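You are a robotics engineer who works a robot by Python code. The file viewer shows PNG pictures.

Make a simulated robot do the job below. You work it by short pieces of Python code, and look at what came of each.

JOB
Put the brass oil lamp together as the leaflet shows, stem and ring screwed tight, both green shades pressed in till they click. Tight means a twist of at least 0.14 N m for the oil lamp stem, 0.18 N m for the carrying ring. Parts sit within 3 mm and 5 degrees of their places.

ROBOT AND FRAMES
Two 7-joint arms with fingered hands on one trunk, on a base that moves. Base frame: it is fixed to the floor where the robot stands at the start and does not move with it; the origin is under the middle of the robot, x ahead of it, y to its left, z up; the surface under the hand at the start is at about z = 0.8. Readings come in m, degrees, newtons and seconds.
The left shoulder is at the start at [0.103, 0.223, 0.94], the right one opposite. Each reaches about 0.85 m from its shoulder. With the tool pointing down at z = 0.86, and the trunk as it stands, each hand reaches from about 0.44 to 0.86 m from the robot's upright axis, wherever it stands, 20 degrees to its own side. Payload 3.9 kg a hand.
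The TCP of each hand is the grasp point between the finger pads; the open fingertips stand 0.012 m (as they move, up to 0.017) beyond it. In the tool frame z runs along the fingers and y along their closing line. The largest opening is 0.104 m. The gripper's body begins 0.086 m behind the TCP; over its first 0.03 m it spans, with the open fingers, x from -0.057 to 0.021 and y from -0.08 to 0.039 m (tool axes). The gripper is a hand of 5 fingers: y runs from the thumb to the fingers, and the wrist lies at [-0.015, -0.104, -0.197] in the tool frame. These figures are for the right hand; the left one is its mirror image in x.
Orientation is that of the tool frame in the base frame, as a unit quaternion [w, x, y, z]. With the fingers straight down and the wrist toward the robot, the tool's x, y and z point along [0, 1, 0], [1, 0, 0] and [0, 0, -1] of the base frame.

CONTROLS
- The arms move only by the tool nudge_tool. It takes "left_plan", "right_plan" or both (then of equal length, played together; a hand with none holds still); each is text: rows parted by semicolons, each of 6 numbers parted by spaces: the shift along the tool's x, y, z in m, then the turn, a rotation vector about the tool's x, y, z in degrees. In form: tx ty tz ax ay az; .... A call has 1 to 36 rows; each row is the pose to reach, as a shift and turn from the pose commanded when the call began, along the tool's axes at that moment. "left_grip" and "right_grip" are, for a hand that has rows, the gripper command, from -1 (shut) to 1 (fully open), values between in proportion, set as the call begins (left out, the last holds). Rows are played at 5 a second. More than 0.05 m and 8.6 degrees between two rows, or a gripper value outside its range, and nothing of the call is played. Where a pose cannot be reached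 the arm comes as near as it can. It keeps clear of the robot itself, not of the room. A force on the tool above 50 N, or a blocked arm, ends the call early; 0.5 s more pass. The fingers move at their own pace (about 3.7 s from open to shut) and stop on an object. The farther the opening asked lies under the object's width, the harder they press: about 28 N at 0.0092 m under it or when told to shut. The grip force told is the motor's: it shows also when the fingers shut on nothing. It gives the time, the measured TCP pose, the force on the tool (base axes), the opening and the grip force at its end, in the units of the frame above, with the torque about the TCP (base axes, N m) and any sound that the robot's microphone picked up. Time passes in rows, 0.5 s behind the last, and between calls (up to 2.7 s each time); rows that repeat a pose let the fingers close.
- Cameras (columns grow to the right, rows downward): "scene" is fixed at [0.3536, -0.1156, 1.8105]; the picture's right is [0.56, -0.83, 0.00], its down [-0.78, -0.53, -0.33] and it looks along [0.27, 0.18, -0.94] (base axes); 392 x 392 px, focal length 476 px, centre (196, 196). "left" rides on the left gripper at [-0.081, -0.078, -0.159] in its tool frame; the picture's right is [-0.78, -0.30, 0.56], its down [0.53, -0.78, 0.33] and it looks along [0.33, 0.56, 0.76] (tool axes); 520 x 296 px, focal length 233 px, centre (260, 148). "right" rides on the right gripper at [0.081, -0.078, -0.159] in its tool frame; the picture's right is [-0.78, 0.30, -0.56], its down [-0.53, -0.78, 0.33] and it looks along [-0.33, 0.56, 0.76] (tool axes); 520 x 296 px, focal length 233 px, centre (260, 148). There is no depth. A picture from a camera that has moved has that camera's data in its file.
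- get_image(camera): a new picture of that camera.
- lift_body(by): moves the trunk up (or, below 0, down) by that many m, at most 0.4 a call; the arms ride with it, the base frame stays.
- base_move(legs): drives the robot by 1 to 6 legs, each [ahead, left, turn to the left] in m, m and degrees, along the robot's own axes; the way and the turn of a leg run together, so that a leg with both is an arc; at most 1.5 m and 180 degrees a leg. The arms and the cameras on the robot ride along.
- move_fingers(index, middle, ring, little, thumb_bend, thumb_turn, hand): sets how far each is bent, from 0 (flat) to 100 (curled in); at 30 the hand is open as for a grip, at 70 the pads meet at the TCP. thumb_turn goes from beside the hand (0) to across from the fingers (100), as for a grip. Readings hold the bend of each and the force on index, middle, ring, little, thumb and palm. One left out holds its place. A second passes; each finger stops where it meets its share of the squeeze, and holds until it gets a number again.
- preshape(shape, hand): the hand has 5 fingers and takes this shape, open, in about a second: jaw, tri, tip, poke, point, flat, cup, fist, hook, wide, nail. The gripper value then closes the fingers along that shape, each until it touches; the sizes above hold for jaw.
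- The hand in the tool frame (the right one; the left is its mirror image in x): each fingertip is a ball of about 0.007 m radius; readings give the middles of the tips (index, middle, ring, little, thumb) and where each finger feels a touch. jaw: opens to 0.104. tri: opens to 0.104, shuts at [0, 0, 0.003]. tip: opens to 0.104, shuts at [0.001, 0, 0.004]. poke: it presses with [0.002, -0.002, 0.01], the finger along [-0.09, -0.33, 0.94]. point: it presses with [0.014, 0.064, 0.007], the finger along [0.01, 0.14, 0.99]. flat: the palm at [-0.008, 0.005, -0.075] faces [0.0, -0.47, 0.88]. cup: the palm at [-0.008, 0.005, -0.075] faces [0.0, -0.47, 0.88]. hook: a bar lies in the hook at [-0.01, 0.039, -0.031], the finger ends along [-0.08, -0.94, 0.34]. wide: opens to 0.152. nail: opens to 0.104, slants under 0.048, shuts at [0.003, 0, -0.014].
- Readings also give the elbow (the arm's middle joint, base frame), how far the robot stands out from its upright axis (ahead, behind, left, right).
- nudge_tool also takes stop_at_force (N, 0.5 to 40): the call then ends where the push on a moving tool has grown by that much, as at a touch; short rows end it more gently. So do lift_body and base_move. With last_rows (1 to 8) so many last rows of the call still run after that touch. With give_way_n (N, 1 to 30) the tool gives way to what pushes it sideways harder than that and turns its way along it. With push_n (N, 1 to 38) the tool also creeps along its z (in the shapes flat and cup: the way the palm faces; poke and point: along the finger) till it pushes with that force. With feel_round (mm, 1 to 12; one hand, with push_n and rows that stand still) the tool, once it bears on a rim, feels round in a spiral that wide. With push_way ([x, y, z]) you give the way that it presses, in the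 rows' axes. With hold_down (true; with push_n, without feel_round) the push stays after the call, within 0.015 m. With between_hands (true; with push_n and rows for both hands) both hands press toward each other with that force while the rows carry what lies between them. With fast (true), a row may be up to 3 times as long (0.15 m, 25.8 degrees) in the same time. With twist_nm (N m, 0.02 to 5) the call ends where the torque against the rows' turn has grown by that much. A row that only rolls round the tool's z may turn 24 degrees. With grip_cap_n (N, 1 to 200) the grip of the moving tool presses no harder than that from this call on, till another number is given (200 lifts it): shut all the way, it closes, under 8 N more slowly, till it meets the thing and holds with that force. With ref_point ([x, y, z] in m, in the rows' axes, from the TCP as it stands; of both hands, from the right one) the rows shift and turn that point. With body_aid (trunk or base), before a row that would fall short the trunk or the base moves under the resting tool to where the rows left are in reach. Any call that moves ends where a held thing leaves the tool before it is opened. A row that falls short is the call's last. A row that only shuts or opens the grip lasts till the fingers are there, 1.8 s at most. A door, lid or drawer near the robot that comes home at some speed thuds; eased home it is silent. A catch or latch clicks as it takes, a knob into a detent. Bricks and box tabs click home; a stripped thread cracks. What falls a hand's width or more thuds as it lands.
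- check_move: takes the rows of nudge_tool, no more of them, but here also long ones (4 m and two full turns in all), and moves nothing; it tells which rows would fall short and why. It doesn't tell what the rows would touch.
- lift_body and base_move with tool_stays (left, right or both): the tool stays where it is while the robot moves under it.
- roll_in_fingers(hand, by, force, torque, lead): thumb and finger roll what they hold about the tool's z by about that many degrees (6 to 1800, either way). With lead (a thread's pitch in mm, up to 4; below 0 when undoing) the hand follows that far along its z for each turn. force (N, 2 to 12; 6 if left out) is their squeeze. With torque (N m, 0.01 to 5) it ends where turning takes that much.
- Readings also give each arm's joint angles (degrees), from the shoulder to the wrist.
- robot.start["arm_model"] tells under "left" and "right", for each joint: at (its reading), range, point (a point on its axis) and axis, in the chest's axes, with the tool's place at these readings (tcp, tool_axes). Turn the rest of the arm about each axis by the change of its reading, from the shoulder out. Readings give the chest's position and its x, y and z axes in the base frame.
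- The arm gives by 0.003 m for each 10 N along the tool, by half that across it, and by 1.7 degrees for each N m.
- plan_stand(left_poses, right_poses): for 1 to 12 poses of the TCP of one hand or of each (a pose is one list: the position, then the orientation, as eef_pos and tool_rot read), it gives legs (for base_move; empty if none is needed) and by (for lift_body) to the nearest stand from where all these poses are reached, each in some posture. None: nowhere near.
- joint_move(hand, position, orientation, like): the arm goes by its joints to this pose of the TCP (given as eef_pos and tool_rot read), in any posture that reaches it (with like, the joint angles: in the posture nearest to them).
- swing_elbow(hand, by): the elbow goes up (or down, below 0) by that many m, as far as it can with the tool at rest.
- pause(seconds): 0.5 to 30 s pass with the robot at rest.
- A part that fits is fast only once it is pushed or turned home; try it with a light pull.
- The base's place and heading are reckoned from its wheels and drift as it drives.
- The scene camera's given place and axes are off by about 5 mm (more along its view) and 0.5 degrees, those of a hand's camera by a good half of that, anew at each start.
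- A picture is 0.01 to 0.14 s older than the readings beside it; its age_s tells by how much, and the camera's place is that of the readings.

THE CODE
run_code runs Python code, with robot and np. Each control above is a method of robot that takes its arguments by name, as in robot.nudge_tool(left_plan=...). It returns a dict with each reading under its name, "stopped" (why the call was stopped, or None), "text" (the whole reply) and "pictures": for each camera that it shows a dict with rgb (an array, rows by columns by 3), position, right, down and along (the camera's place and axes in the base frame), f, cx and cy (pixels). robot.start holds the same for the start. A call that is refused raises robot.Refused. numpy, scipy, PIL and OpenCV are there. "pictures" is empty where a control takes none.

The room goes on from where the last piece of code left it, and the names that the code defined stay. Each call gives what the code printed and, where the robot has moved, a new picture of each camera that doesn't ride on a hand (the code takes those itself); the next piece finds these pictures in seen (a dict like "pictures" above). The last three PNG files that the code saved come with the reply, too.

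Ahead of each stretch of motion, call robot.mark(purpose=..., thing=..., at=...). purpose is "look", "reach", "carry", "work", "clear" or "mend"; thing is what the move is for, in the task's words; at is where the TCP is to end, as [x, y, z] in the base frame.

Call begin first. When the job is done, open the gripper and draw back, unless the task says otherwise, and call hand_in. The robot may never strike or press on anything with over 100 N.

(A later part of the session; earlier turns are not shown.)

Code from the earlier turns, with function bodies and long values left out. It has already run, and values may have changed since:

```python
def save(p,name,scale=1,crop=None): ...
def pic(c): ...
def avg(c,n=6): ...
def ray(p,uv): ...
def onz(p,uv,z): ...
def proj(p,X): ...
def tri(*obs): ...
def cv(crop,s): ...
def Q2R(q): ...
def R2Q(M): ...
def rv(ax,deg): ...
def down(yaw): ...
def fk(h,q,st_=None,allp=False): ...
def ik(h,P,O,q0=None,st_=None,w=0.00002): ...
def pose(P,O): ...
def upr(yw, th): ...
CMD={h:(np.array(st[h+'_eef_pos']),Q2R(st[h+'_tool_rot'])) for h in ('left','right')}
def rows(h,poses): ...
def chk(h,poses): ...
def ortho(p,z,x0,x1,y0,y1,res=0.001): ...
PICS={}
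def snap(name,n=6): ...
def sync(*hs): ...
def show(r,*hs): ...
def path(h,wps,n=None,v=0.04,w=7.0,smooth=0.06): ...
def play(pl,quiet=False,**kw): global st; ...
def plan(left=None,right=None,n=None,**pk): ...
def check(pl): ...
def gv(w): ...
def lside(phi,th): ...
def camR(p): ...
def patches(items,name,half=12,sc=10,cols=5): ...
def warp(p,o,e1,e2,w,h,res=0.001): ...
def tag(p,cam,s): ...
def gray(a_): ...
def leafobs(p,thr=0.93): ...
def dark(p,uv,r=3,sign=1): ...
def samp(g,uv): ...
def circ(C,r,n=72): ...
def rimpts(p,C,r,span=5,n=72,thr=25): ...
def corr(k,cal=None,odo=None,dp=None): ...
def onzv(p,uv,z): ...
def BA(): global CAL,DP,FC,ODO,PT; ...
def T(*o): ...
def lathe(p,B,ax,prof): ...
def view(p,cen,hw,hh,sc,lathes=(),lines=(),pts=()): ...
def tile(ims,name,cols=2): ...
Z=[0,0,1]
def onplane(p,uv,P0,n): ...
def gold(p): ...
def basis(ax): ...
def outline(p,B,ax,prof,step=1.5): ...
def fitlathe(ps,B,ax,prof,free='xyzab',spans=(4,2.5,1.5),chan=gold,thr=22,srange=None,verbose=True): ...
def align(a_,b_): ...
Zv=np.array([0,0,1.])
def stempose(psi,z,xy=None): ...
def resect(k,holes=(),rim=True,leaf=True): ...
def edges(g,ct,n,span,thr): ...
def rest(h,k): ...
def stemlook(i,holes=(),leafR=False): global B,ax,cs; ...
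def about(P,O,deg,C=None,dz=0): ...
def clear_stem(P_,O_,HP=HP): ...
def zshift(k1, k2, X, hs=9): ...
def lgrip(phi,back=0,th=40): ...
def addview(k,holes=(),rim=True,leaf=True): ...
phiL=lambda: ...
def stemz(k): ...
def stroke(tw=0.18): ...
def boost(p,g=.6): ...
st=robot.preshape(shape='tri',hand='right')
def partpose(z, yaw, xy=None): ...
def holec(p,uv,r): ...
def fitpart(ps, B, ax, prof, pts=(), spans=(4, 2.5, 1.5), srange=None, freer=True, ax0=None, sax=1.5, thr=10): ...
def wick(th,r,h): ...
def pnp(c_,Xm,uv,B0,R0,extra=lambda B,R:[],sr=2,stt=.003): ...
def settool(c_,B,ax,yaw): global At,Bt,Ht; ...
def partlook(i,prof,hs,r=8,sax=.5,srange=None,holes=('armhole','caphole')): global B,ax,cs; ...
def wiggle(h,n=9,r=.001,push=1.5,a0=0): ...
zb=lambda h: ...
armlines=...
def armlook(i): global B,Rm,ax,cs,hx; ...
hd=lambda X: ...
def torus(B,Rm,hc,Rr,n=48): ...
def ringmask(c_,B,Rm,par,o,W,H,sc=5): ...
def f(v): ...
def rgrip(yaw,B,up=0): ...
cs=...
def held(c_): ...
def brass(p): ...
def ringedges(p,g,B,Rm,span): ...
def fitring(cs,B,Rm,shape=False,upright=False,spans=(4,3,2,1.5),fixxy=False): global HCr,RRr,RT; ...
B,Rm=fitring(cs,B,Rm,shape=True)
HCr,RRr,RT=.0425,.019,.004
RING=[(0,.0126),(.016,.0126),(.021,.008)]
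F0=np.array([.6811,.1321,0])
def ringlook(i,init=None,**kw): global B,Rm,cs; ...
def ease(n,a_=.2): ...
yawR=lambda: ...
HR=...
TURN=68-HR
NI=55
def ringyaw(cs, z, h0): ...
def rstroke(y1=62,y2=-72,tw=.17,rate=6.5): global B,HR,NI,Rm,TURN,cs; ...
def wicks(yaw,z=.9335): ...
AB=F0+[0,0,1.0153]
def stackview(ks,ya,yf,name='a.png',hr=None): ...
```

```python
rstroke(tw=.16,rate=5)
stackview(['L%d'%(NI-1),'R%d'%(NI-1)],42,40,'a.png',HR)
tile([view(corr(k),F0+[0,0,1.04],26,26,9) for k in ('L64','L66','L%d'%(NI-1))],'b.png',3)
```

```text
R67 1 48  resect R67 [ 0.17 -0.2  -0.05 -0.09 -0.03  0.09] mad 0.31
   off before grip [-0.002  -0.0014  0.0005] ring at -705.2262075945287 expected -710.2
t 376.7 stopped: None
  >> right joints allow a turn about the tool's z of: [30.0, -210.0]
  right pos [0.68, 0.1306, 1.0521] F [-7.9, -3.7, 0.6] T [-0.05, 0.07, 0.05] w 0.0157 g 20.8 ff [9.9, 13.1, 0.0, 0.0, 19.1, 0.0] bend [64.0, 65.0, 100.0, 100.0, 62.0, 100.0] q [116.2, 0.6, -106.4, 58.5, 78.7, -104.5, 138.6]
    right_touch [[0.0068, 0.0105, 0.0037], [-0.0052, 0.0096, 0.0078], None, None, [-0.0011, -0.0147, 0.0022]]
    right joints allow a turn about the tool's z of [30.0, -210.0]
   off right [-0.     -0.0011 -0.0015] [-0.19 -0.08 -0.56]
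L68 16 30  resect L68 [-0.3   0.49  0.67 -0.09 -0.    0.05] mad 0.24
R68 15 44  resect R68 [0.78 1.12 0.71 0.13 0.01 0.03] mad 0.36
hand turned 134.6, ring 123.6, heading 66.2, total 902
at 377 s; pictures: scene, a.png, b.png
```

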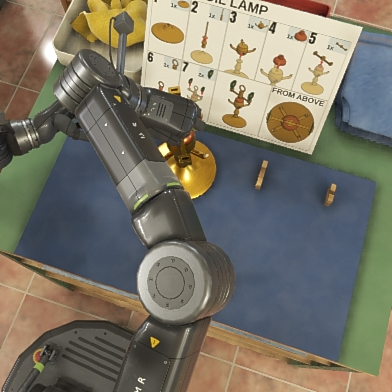

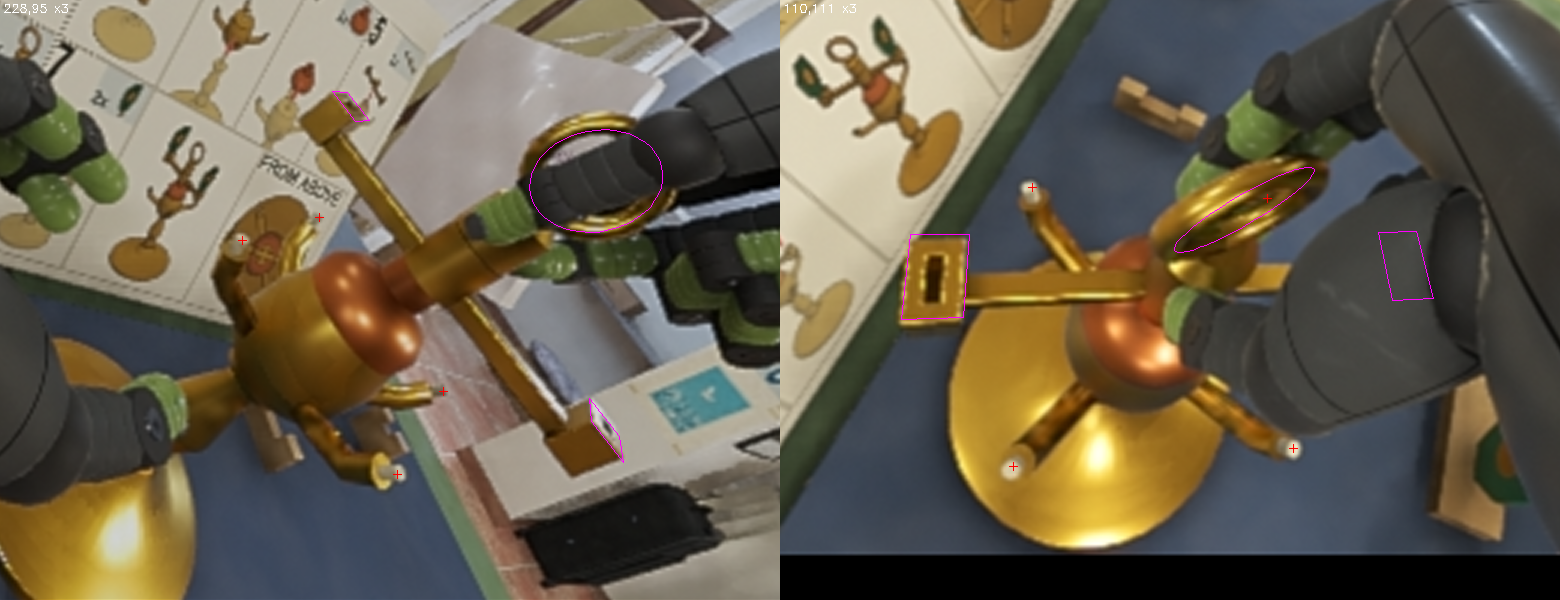

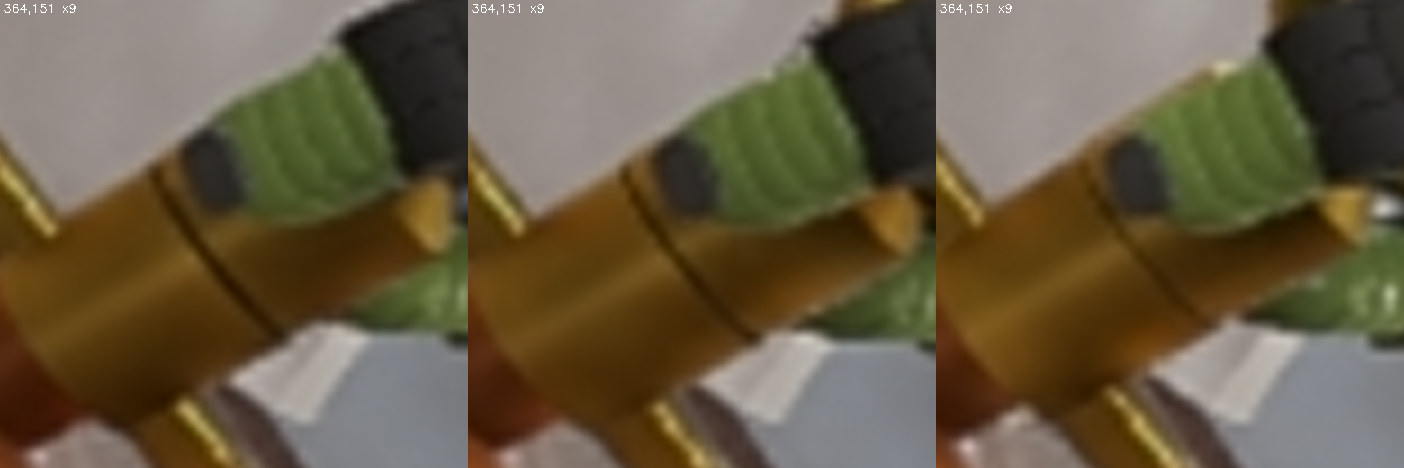

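```python
def rstroke(y1=62,y2=-70,tw=.17,rate=6.5,cap=20):
    global TURN,HR,NI,cs,B,Rm
    z=1.042-TURN/360*.00125;Bz=F0+[0,0,z];rest('right','R%d'%(NI-1));y0=yawR()
    rel=(HR-y1+10)%180-10
    if rel<35: y1-=35-rel
    n=int(np.ceil((y1-y0)/6.6))
    play({'right':[rgrip(y0,Bz-[.001,.001,0])]*3+[rgrip(y0+(y1-y0)*e_,Bz) for e_ in ease(n)]},right_grip=gv(.042),quiet=True)
    if st['stopped'] or max(st['right_finger forces'])>2: show(st,'right');return False
    snap('R%d'%NI,3);snap('L%d'%NI,3);resect('L%d'%NI,[]);c_=resect('R%d'%NI,[]);rest('right','R%d'%NI);Pg,Og=rgrip(y1,Bz);print('   off before grip',(c_['tP']-Pg).round(4),'ring at',ringyaw([c_],z,HR),'expected',round(HR,1));NI+=1
    play({'right':[(Pg,Og)]*5},right_grip=-1,grip_cap_n=cap,quiet=True)
    if st['stopped']: show(st,'right');return False
    play({'right':[rgrip(y1+(y2-y1)*e_,Bz-np.array([.0012,.0009,.0004])*e_) for e_ in ease(int(np.ceil((y1-y2)/rate)),.12)]},twist_nm=tw)
    d=y1-yawR();h0=HR
    snap('L%d'%NI,3);snap('R%d'%NI,3);cs=[resect('L%d'%NI,[]),resect('R%d'%NI,[])];NI+=1
    HR=ringyaw(cs,z-.0004,HR-d);TURN+=h0-HR;print('hand turned %.1f, ring %.1f, heading %.1f, total %.0f'%(d,h0-HR,HR%180,TURN))
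    return not st['stopped'] and abs(d-(h0-HR))<20
rstroke(tw=.16,rate=4.5,cap=26)
stackview(['L%d'%(NI-1),'R%d'%(NI-1)],42,40,'a.png',HR)
tile([view(corr(k),F0+[0,0,1.04],26,26,9) for k in ('L66','L69','L%d'%(NI-1))],'b.png',3)
```

```text
L69 17 29  resect L69 [-0.33  0.36  0.93 -0.11  0.04  0.08] mad 0.26
R69 12 44  resect R69 [-1.23  0.6  -0.02  0.01  0.04  0.16] mad 0.36
   off before grip [-0.0002  0.0012 -0.0014] ring at -844.7838421988802 expected -833.8
t 387.3 stopped: None
  >> right joints allow a turn about the tool's z of: [40.0, -120.0]
  right pos [0.6796, 0.1303, 1.0517] F [0.3, 0.5, 0.4] T [-0.11, -0.02, 0.01] w 0.0149 g 25.8 ff [14.2, 12.3, 0.0, 0.0, 25.4, 0.0] bend [64.0, 64.0, 100.0, 100.0, 62.0, 100.0] q [117.7, 2.0, -107.7, 61.8, 80.0, -102.5, 138.5]
    right_touch [[0.0071, 0.0107, 0.004], [-0.0076, 0.0104, 0.0068], None, None, [-0.0001, -0.012, 0.0027]]
    right joints allow a turn about the tool's z of [40.0, -120.0]
   off right [ 0.0008 -0.0005 -0.0015] [ 0.01 -0.1  -0.07]
L70 17 25  resect L70 [-0.16 -1.06  1.51 -0.15  0.02  0.01] mad 0.25
R70 16 47  resect R70 [1.5  0.53 0.67 0.06 0.03 0.13] mad 0.37
hand turned 101.3, ring 111.3, heading 134.9, total 1013
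at 387 s; pictures: scene, a.png, b.png
```

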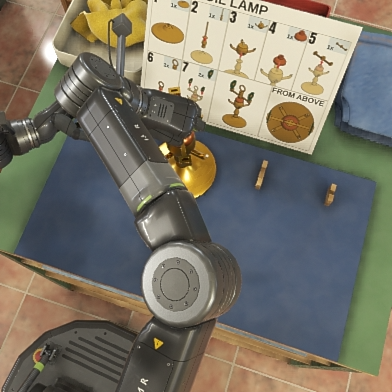

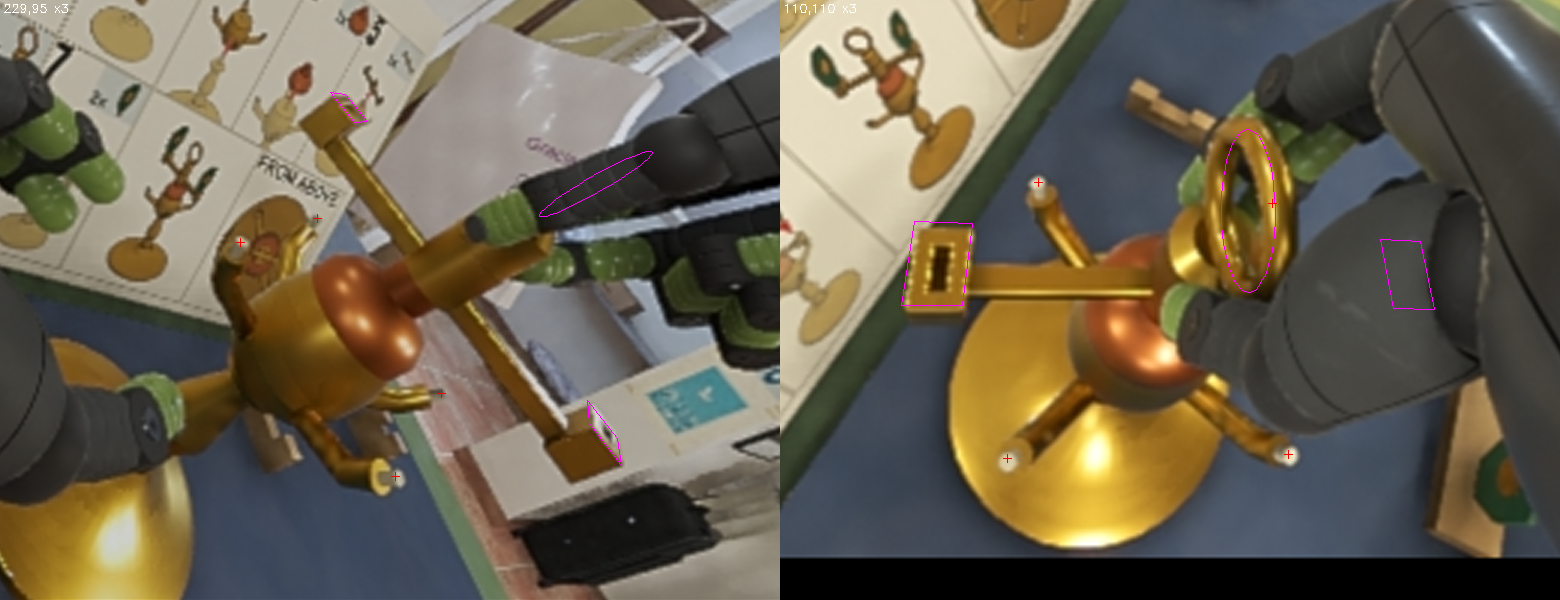

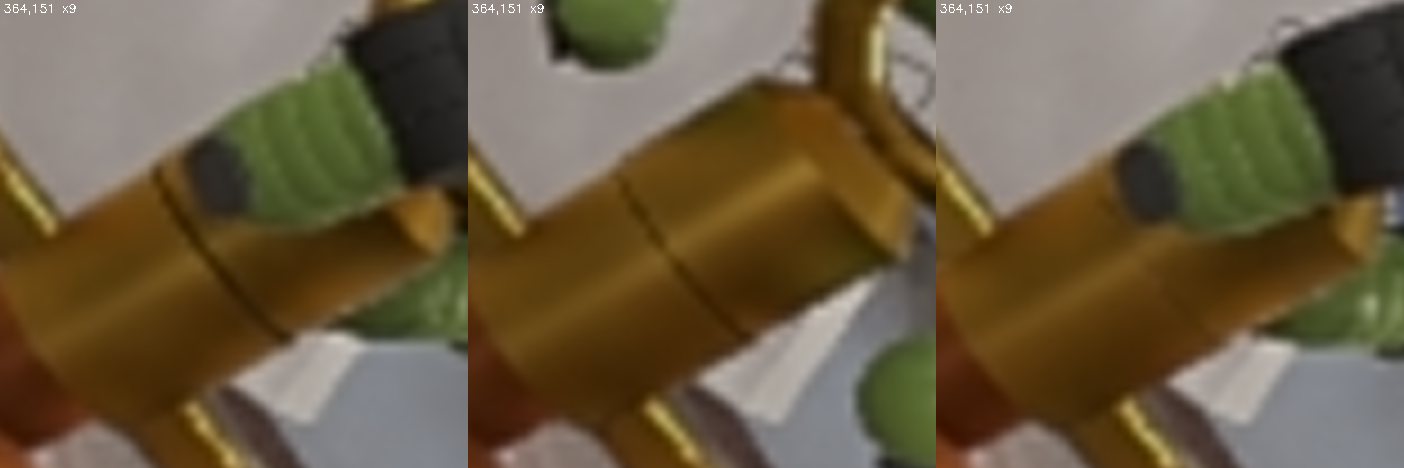

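```python
rstroke(tw=.18,rate=3.7,cap=28)
stackview(['L%d'%(NI-1),'R%d'%(NI-1)],42,40,'a.png',HR);print(yawR())
```

```text
L71 16 25  resect L71 [-0.19 -1.    1.52 -0.15  0.01  0.01] mad 0.22
R71 1 45  resect R71 [-0.46 -1.19  0.42 -0.12  0.    0.05] mad 0.48
   off before grip [-0.0011 -0.001   0.0007] ring at -934.0689397670579 expected -945.1
t 403.1 stopped: None
  >> right joints allow a turn about the tool's z of: [40.0, -120.0]
  right pos [0.677, 0.1302, 1.0513] F [-4.2, 0.4, 0.4] T [0.03, 0.06, 0.1] w 0.0134 g 28.0 ff [15.8, 17.3, 0.1, 0.0, 30.3, 0.0] bend [63.0, 63.0, 100.0, 100.0, 62.0, 100.0] q [119.0, 1.8, -110.0, 62.1, 82.5, -101.2, 138.6]
    right_touch [[0.008, 0.0118, 0.0043], [-0.0027, 0.0127, 0.0089], None, None, [0.0005, -0.0132, 0.0027]]
    right joints allow a turn about the tool's z of [40.0, -120.0]
   off right [-0.0018 -0.0006 -0.0015] [-0.16  0.1   0.03]
L72 16 29  resect L72 [-0.66  0.37  0.2  -0.03  0.05  0.06] mad 0.25
R72 15 47  resect R72 [0.38 0.76 0.5  0.05 0.02 0.1 ] mad 0.38
hand turned 132.0, ring 113.0, heading 22.0, total 1126
-69.96876423802081
at 403 s; pictures: scene, a.png
```

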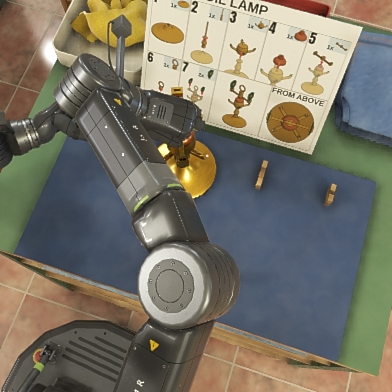

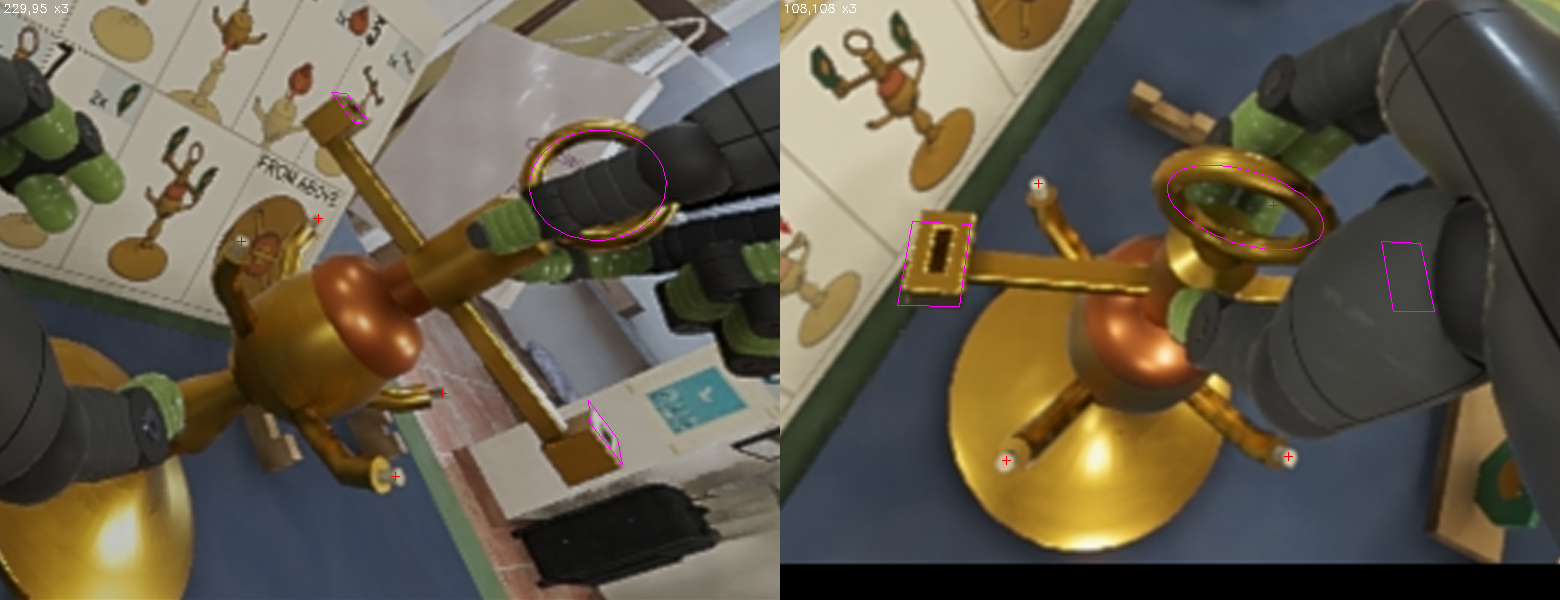

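```python
Bz=F0+[0,0,1.0388];rest('right','R%d'%(NI-1));y0=yawR();y1=60
play({'right':[rgrip(y0,Bz-[.0015,.001,.001])]*3+[rgrip(y0+(y1-y0)*e_,Bz) for e_ in ease(20)]},right_grip=gv(.042))
snap('L73');snap('R73');snap('S73');cs=[resect('L73',[]),resect('R73',[]),corr('S73')]
Br,Rr=fitring(cs[:2],F0+[0,0,1.038],rv(Zv,22),upright=True,spans=(5,3,2,1.5))
tile([view(c3,Br+[0,0,.025],64,50,6,[(Br,Z,RING)],lines=[torus(Br,Rr,HCr,RRr)]) for c3 in cs[:2]],'b.png')
stackview(['L73','R73'],39.5,40,'a.png')
```

```text
t 408.5 stopped: None
  >> right joints allow a turn about the tool's z of: [110.0, -20.0]
  right pos [0.6827, 0.1308, 1.0527] F [-0.9, -0.2, 0.4] T [0.01, 0.0, -0.04] w 0.0419 g 0.0 ff [0.0, 0.1, 0.1, 0.0, 0.0, 0.0] bend [53.0, 54.0, 95.0, 96.0, 54.0, 100.0] q [102.8, 20.8, -81.5, 49.5, 116.0, -73.2, -15.5]
    right joints allow a turn about the tool's z of [110.0, -20.0]
   off right [ 0.0006 -0.0007 -0.0008] [ 0.16 -0.05 -0.07]
L73 16 29  resect L73 [-0.38  1.09  0.65 -0.02  0.01  0.07] mad 0.29
R73 1 48  resect R73 [-0.1   0.1  -0.66 -0.07  0.01  0.11] mad 0.35
ring [0.6807 0.1325 1.0386] [0. 0. 1.] heading 20.8 [131, 60] mad 0.38 shape [0.0425 0.019  0.004 ] [-0.39 -0.09]
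at 409 s; pictures: scene, b.png, a.png
```

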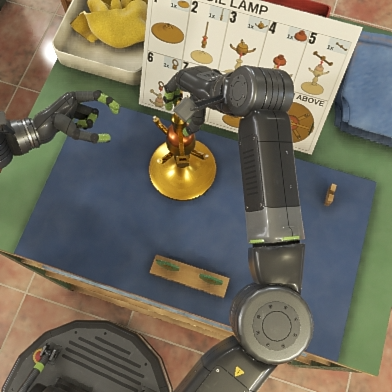

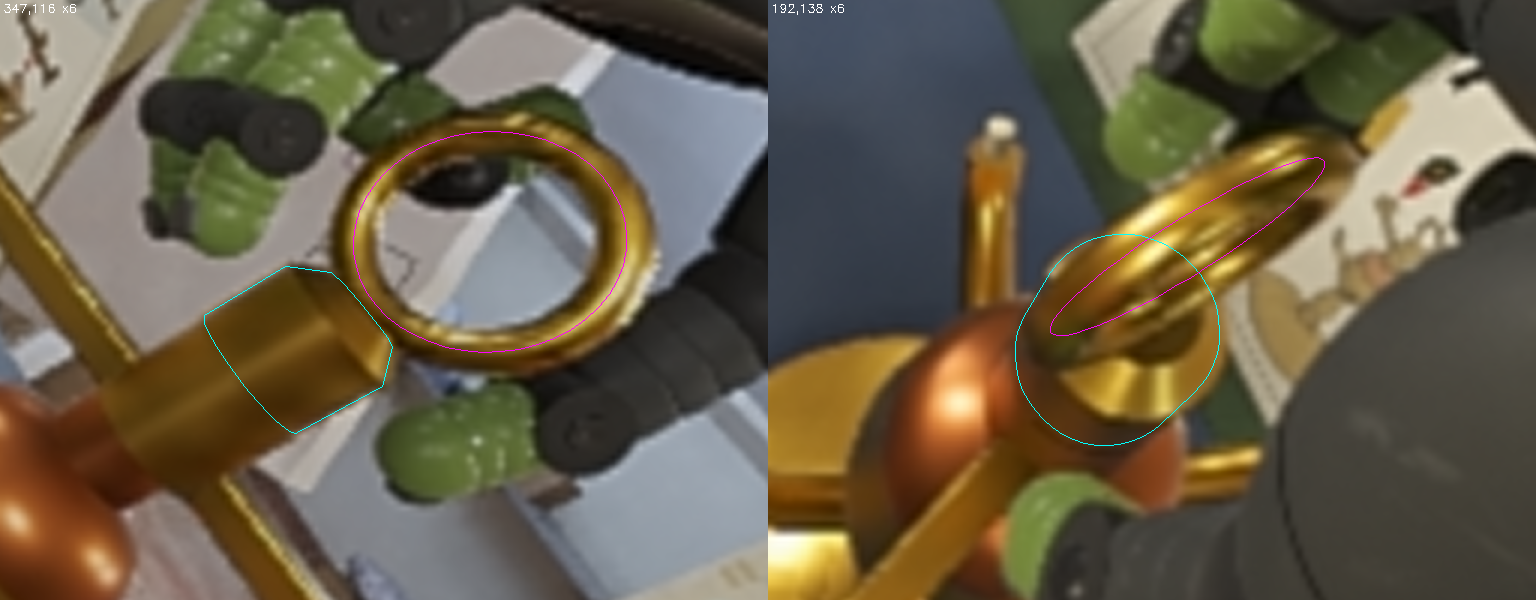

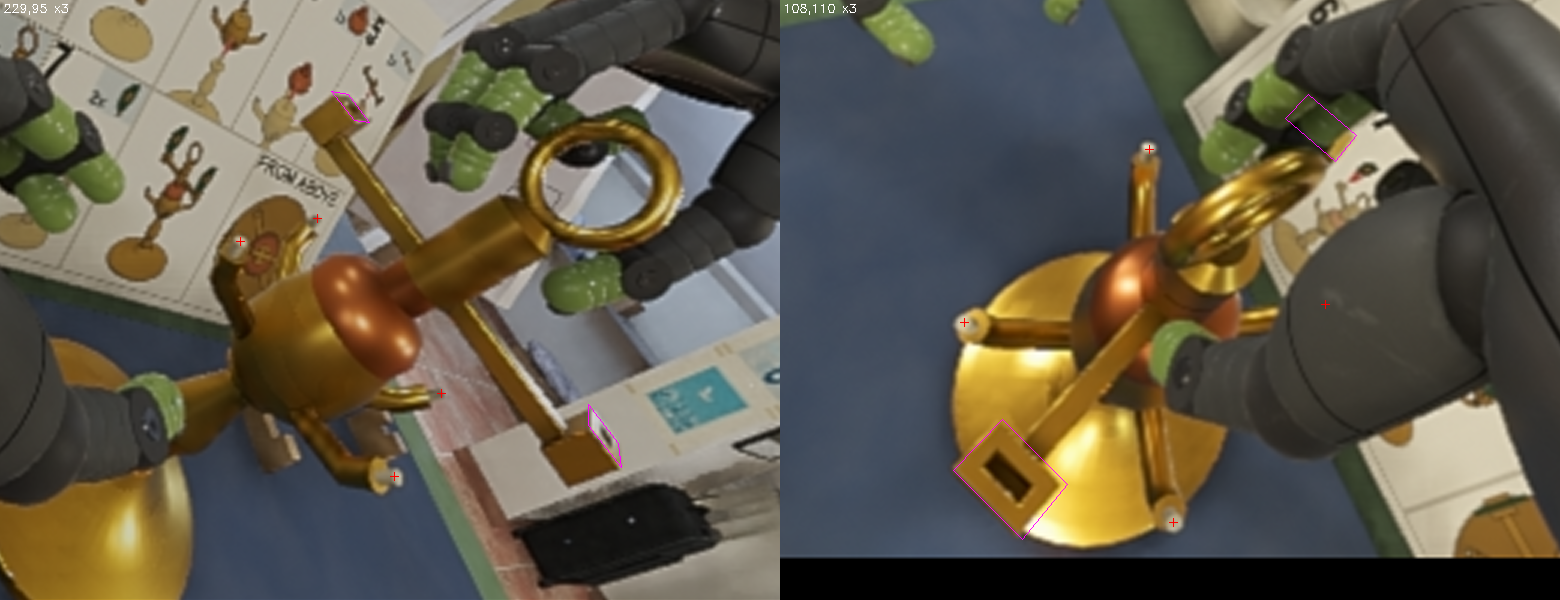

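```python
rest('right','R73');Bz=np.array([.6809,.1323,1.0392]);Pg,Og=rgrip(60,Bz)
play({'right':[(Pg,Og)]*6},right_grip=-1,grip_cap_n=200)
play({'right':[rgrip(60-d,Bz-np.array([.0012,.0009,.0004])*d/132) for d in np.r_[1,np.arange(3,73,2.5)]]},twist_nm=.235);print(yawR(),st['right_fingertips'])
snap('L74');snap('R74');cs=[resect('L74',[]),resect('R74',[])]
h=ringyaw(cs,1.038,20.8-(60-yawR())+12);print(h)
Br,Rr=fitring(cs[:2],F0+[0,0,1.038],rv(Zv,h),upright=True,spans=(5,3,2,1.5))
tile([view(c3,Br+[0,0,.025],64,50,6,[(Br,Z,RING)],lines=[torus(Br,Rr,HCr,RRr)]) for c3 in cs[:2]],'b.png')
stackview(['L74','R74'],39.5,40,'a.png')
```

```text
t 410.2 stopped: None
  >> right joints allow a turn about the tool's z of: [110.0, -20.0]
  right pos [0.6814, 0.1315, 1.0504] F [-1.0, 0.1, -0.1] T [0.08, -0.07, -0.06] w 0.016 g 25.9 ff [13.2, 12.4, 0.0, 0.0, 24.5, 0.0] bend [63.0, 64.0, 98.0, 99.0, 62.0, 100.0] q [102.6, 21.1, -81.5, 50.3, 115.8, -72.8, -15.1]
    right_mean force [-0.18, 0.25, 0.03]
    right_touch [[0.0073, 0.0104, 0.0042], [-0.0057, 0.012, 0.0067], None, None, [0.0001, -0.0127, 0.0023]]
    right joints allow a turn about the tool's z of [110.0, -20.0]
   off right [-0.0005 -0.0002 -0.0035] [ 0.02  0.   -0.3 ]
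t 415.6 stopped: stopped in row 14 (right hand): the torque grew by the amount asked; the commanded pose is now the measured one
  >> right joints allow a turn about the tool's z of: [100.0, -70.0]
  >> stopped in row 14 (right hand): the torque grew by the amount asked; the commanded pose is now the measured one
  right pos [0.6806, 0.129, 1.0531] F [-2.3, -0.1, -0.1] T [0.06, -0.07, 0.27] w 0.0145 g 27.6 ff [17.6, 10.6, 0.1, 0.0, 27.3, 0.0] bend [64.0, 65.0, 100.0, 100.0, 62.0, 100.0] q [109.4, 29.9, -93.1, 74.2, 98.7, -56.6, 31.3]
    right_touch [[0.0072, 0.0104, 0.0039], [-0.0069, 0.0112, 0.0074], None, None, [0.0004, -0.0128, 0.0031]]
    right joints allow a turn about the tool's z of [100.0, -70.0]
   off right [ 0.0005 -0.0017 -0.0006] [-0.26 -0.33 40.48]
29.978201175117484 [[0.0094, 0.0156, 0.004], [-0.0109, 0.0149, 0.0029], [-0.0248, -0.0043, -0.0656], [-0.0364, -0.0049, -0.0698], [0.0006, -0.0167, 0.0034]]
L74 16 29  resect L74 [-0.44  1.19  0.68 -0.01  0.02  0.07] mad 0.27
R74 12 47  resect R74 [ 0.13  0.2   0.12 -0.   -0.    0.17] mad 0.31
0.7782011751174842
ring [0.6806 0.1328 1.0379] [0. 0. 1.] heading -2.4 [125, 51] mad 0.60 shape [0.0425 0.019  0.004 ] [-0.17 -0.06]
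at 416 s; pictures: scene, b.png, a.png
```

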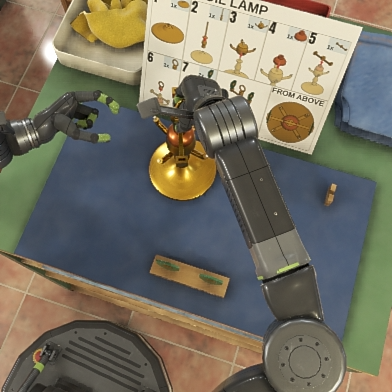

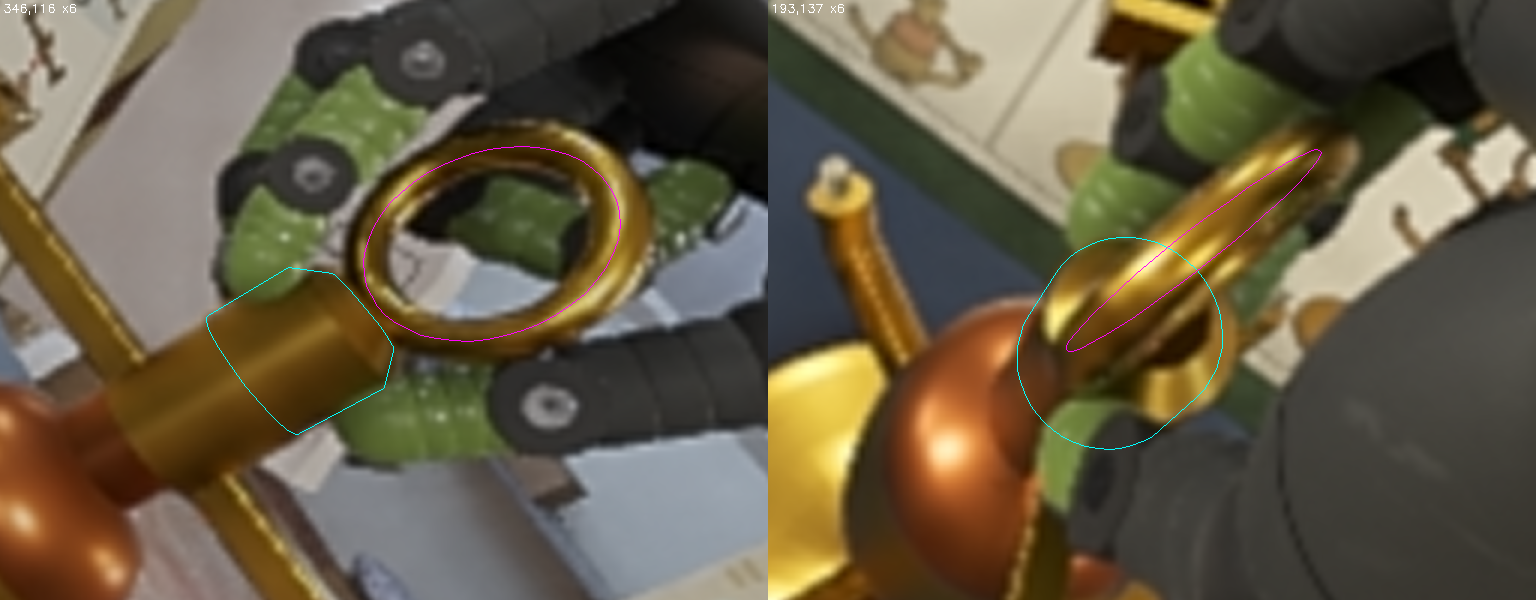

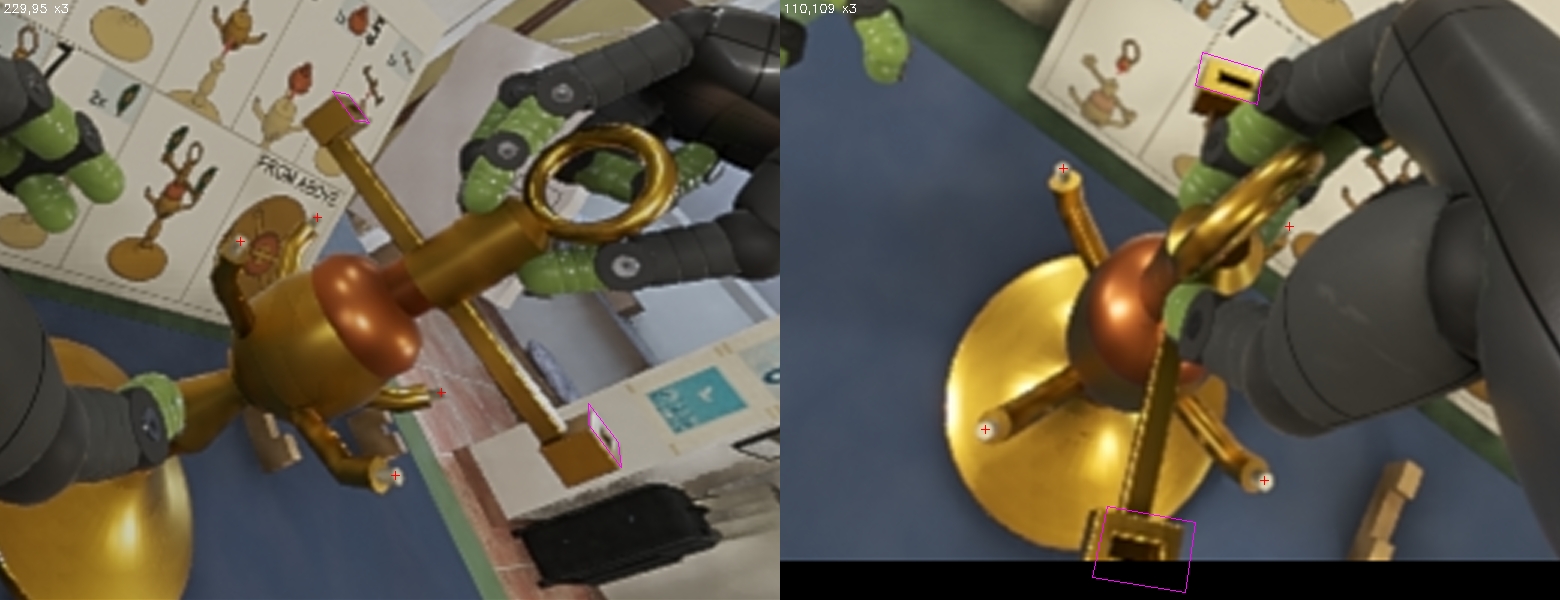

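```python
snap('L75');snap('R75');snap('S75')
save(PICS['L75'],'a.png',2);save(PICS['R75'],'b.png',2);save(PICS['S75'],'c.png',3)
print([k for k in PICS.keys()])
```

```text
['S0', 'L0', 'R0', 'L1', 'R1', 'S1', 'L2', 'R2', 'S2', 'L3', 'R3', 'S3', 'L4', 'R4', 'S4', 'L5', 'R5', 'S5', 'L6', 'R6', 'S6', 'L7', 'R7', 'S7', 'L8', 'R8', 'S8', 'L9', 'R9', 'S9', 'L10', 'R10', 'S10', 'L11', 'R11', 'S11', 'L12', 'L13', 'L14', 'L15', 'L16', 'L17', 'L18', 'L19', 'L20', 'S20', 'L21', 'L22', 'L23', 'L24', 'L25', 'L27', 'R27', 'S27', 'R28', 'L29', 'R29', 'S29', 'L30', 'R30', 'L31', 'R31', 'L32', 'R32', 'L33', 'R33', 'L34', 'R34', 'R35', 'L35', 'R36', 'L36', 'R37', 'L38', 'R38', 'L39', 'R39', 'L40', 'R40', 'L41', 'R41', 'R42', 'L42', 'S42', 'L43', 'R43', 'L44', 'R44', 'S44', 'L45', 'R45', 'L46', 'R46', 'L47', 'R47', 'S47', 'L48', 'R48', 'S48', 'R49', 'R50', 'L51', 'R51', 'L52', 'R52', 'L53', 'R53', 'L54', 'R54', 'R55', 'L56', 'R56', 'R57', 'L58', 'R58', 'R59', 'L60', 'R60', 'R61', 'L62', 'R62', 'R63', 'L64', 'R64', 'R65', 'L66', 'R66', 'R67', 'L68', 'R68', 'R69', 'L69', 'L70', 'R70', 'R71', 'L71', 'L72', 'R72', 'L73', 'R73', 'S73', 'L74', 'R74', 'L75', 'R75', 'S75']
at 416 s; pictures: a.png, b.png, c.png
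```

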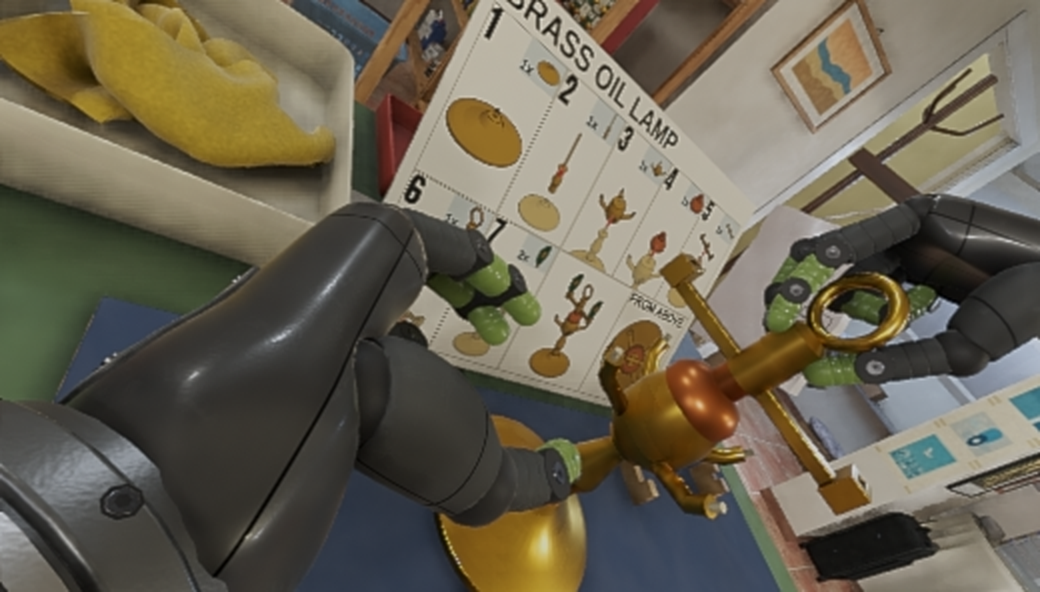

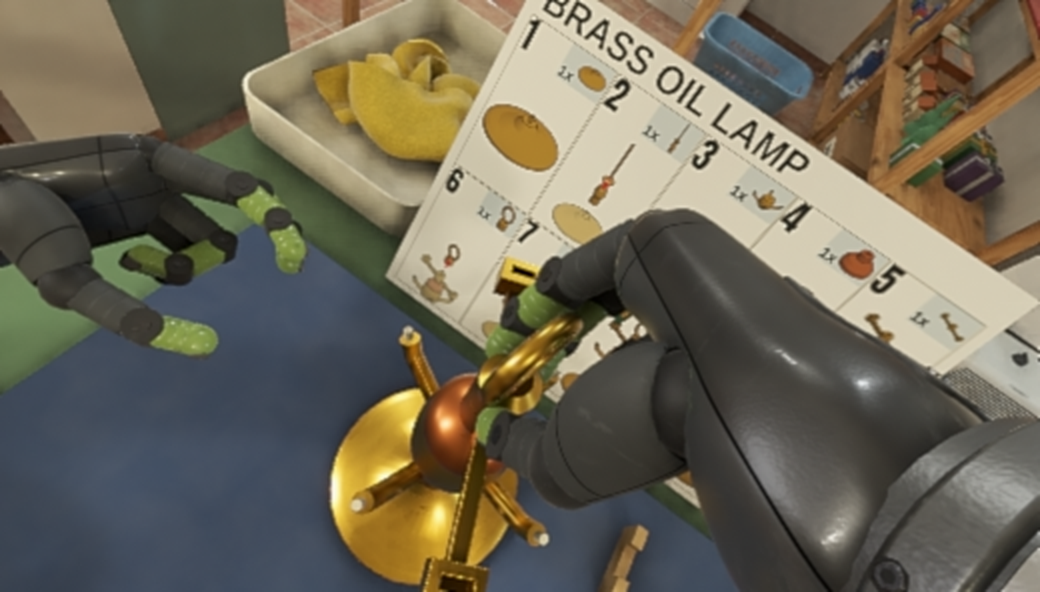

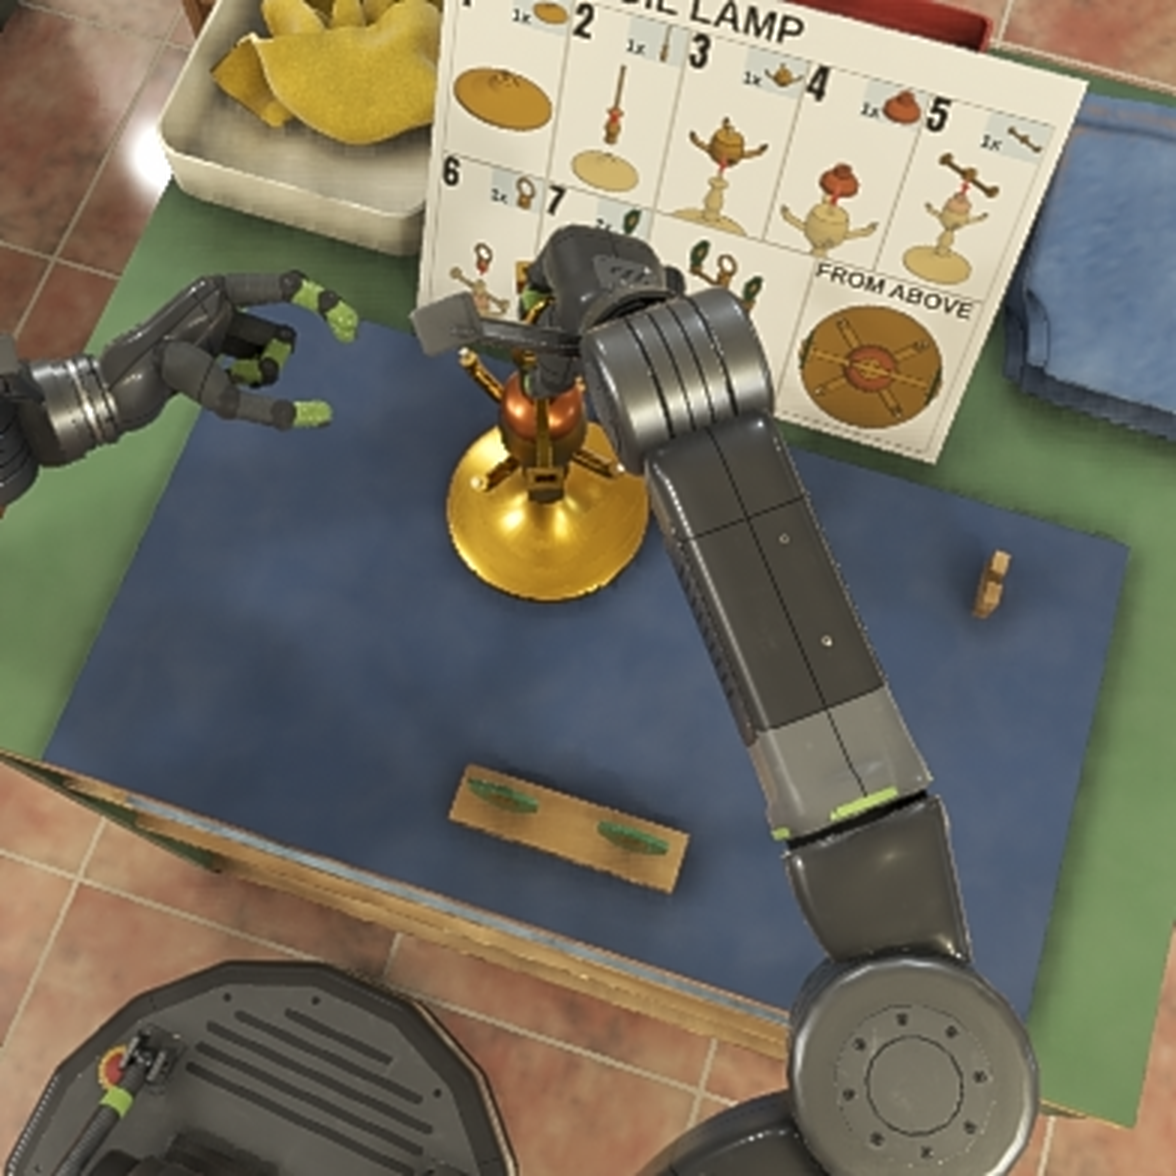

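```python
cL=resect('L75',[]);cR=resect('R75',[]);cS=corr('S75')
def pol(r,h,z): return F0+[r*np.cos(np.radians(h)),r*np.sin(np.radians(h)),z]
pts=[pol(.059,h,.9665) for h in (85,175,-95,-5)]+list(wicks(40))
tile([view(c,F0+[0,0,.99],90,70,4,lines=armlines(AB,rv(Zv,38))[1::2]+[torus(F0+[0,0,1.038],rv(Zv,-2.4),HCr,RRr)],pts=pts) for c in (cL,cR)]+[view(cS,F0+[0,0,.99],45,35,8,pts=pts)],'a.png')
TH=np.array([-.0002,-.033,.0037])
def lpush(h,r=.059,z=.9665):
    O=lside(np.interp(h,[55,112],[-85,-69]),12);return pol(r,h,z)-O@TH,O
print(lpush(112),CMD['left'][0],cL['tP'])
rest('left','L75')
print(check({'left':[lpush(h) for h in np.linspace(112,52,13)]}))
```

```text
L75 16 29  resect L75 [-0.42  1.18  0.68 -0.01  0.02  0.07] mad 0.26
R75 12 47  resect R75 [ 0.13  0.19  0.11 -0.   -0.01  0.18] mad 0.31
(array([0.6885, 0.202 , 0.9671]), array([[-0.0745,  0.9336,  0.3505],
       [ 0.1941,  0.3584, -0.9132],
       [-0.9781,  0.    , -0.2079]])) [0.6289 0.2638 0.9793] [0.6282 0.2646 0.9792]
13 rows: every row is in reach
True
at 416 s; pictures: scene, a.png
```

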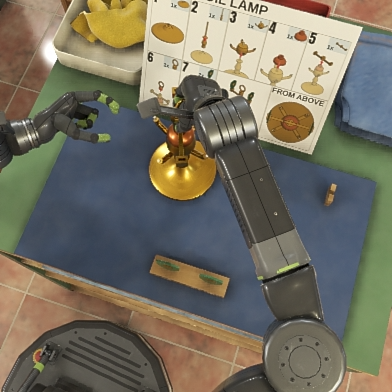

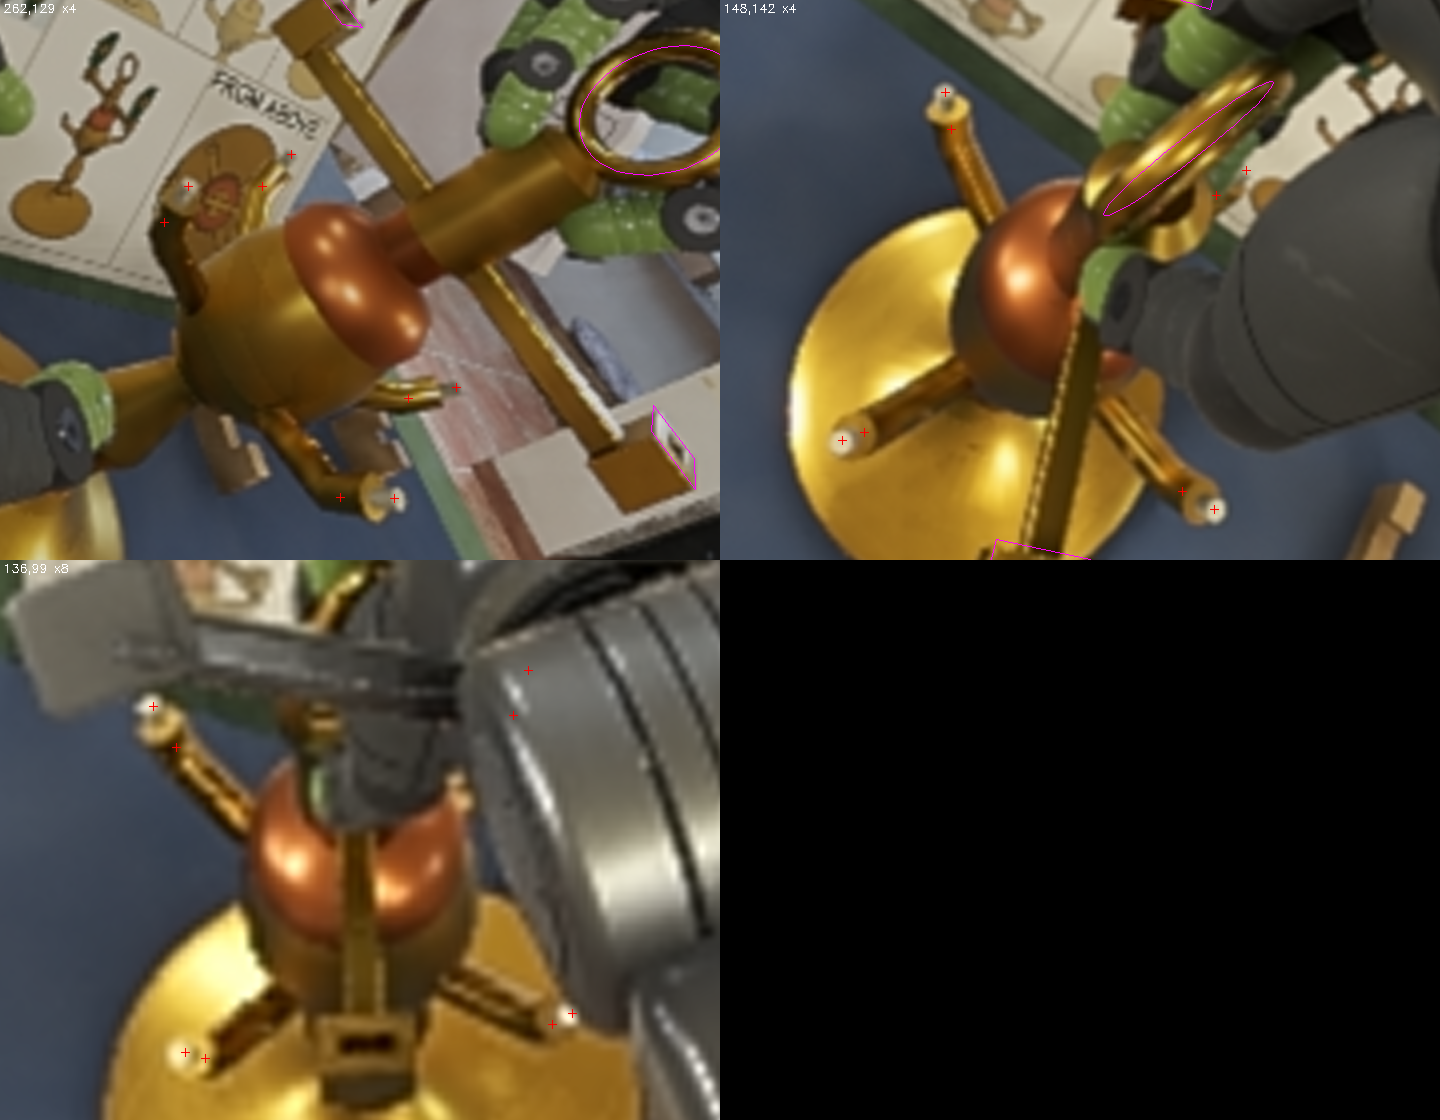

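```python
rest('right','R75')
P,O=CMD['right']
robot.mark(purpose='clear',thing='carrying ring',at=list(P+[0,0,.075]))
play({'right':[(P,O)]},right_grip=gv(.052))
```

```text
t 417.2 stopped: None
  >> right joints allow a turn about the tool's z of: [100.0, -70.0]
  right pos [0.6809, 0.1291, 1.0529] F [0.2, -1.0, -0.4] T [-0.01, 0.0, -0.01] w 0.0519 g 0.1 ff [0.0, 0.1, 0.1, 0.0, 0.0, 0.0] bend [50.0, 50.0, 95.0, 97.0, 49.0, 100.0] q [109.6, 29.9, -93.2, 74.3, 98.5, -56.7, 31.9]
    right_mean force [-0.59, 0.04, 0.24]
    right joints allow a turn about the tool's z of [100.0, -70.0]
   off right [-0.     -0.0019 -0.0003] [-0.07  0.06 -0.56]
at 417 s; pictures: scene
```

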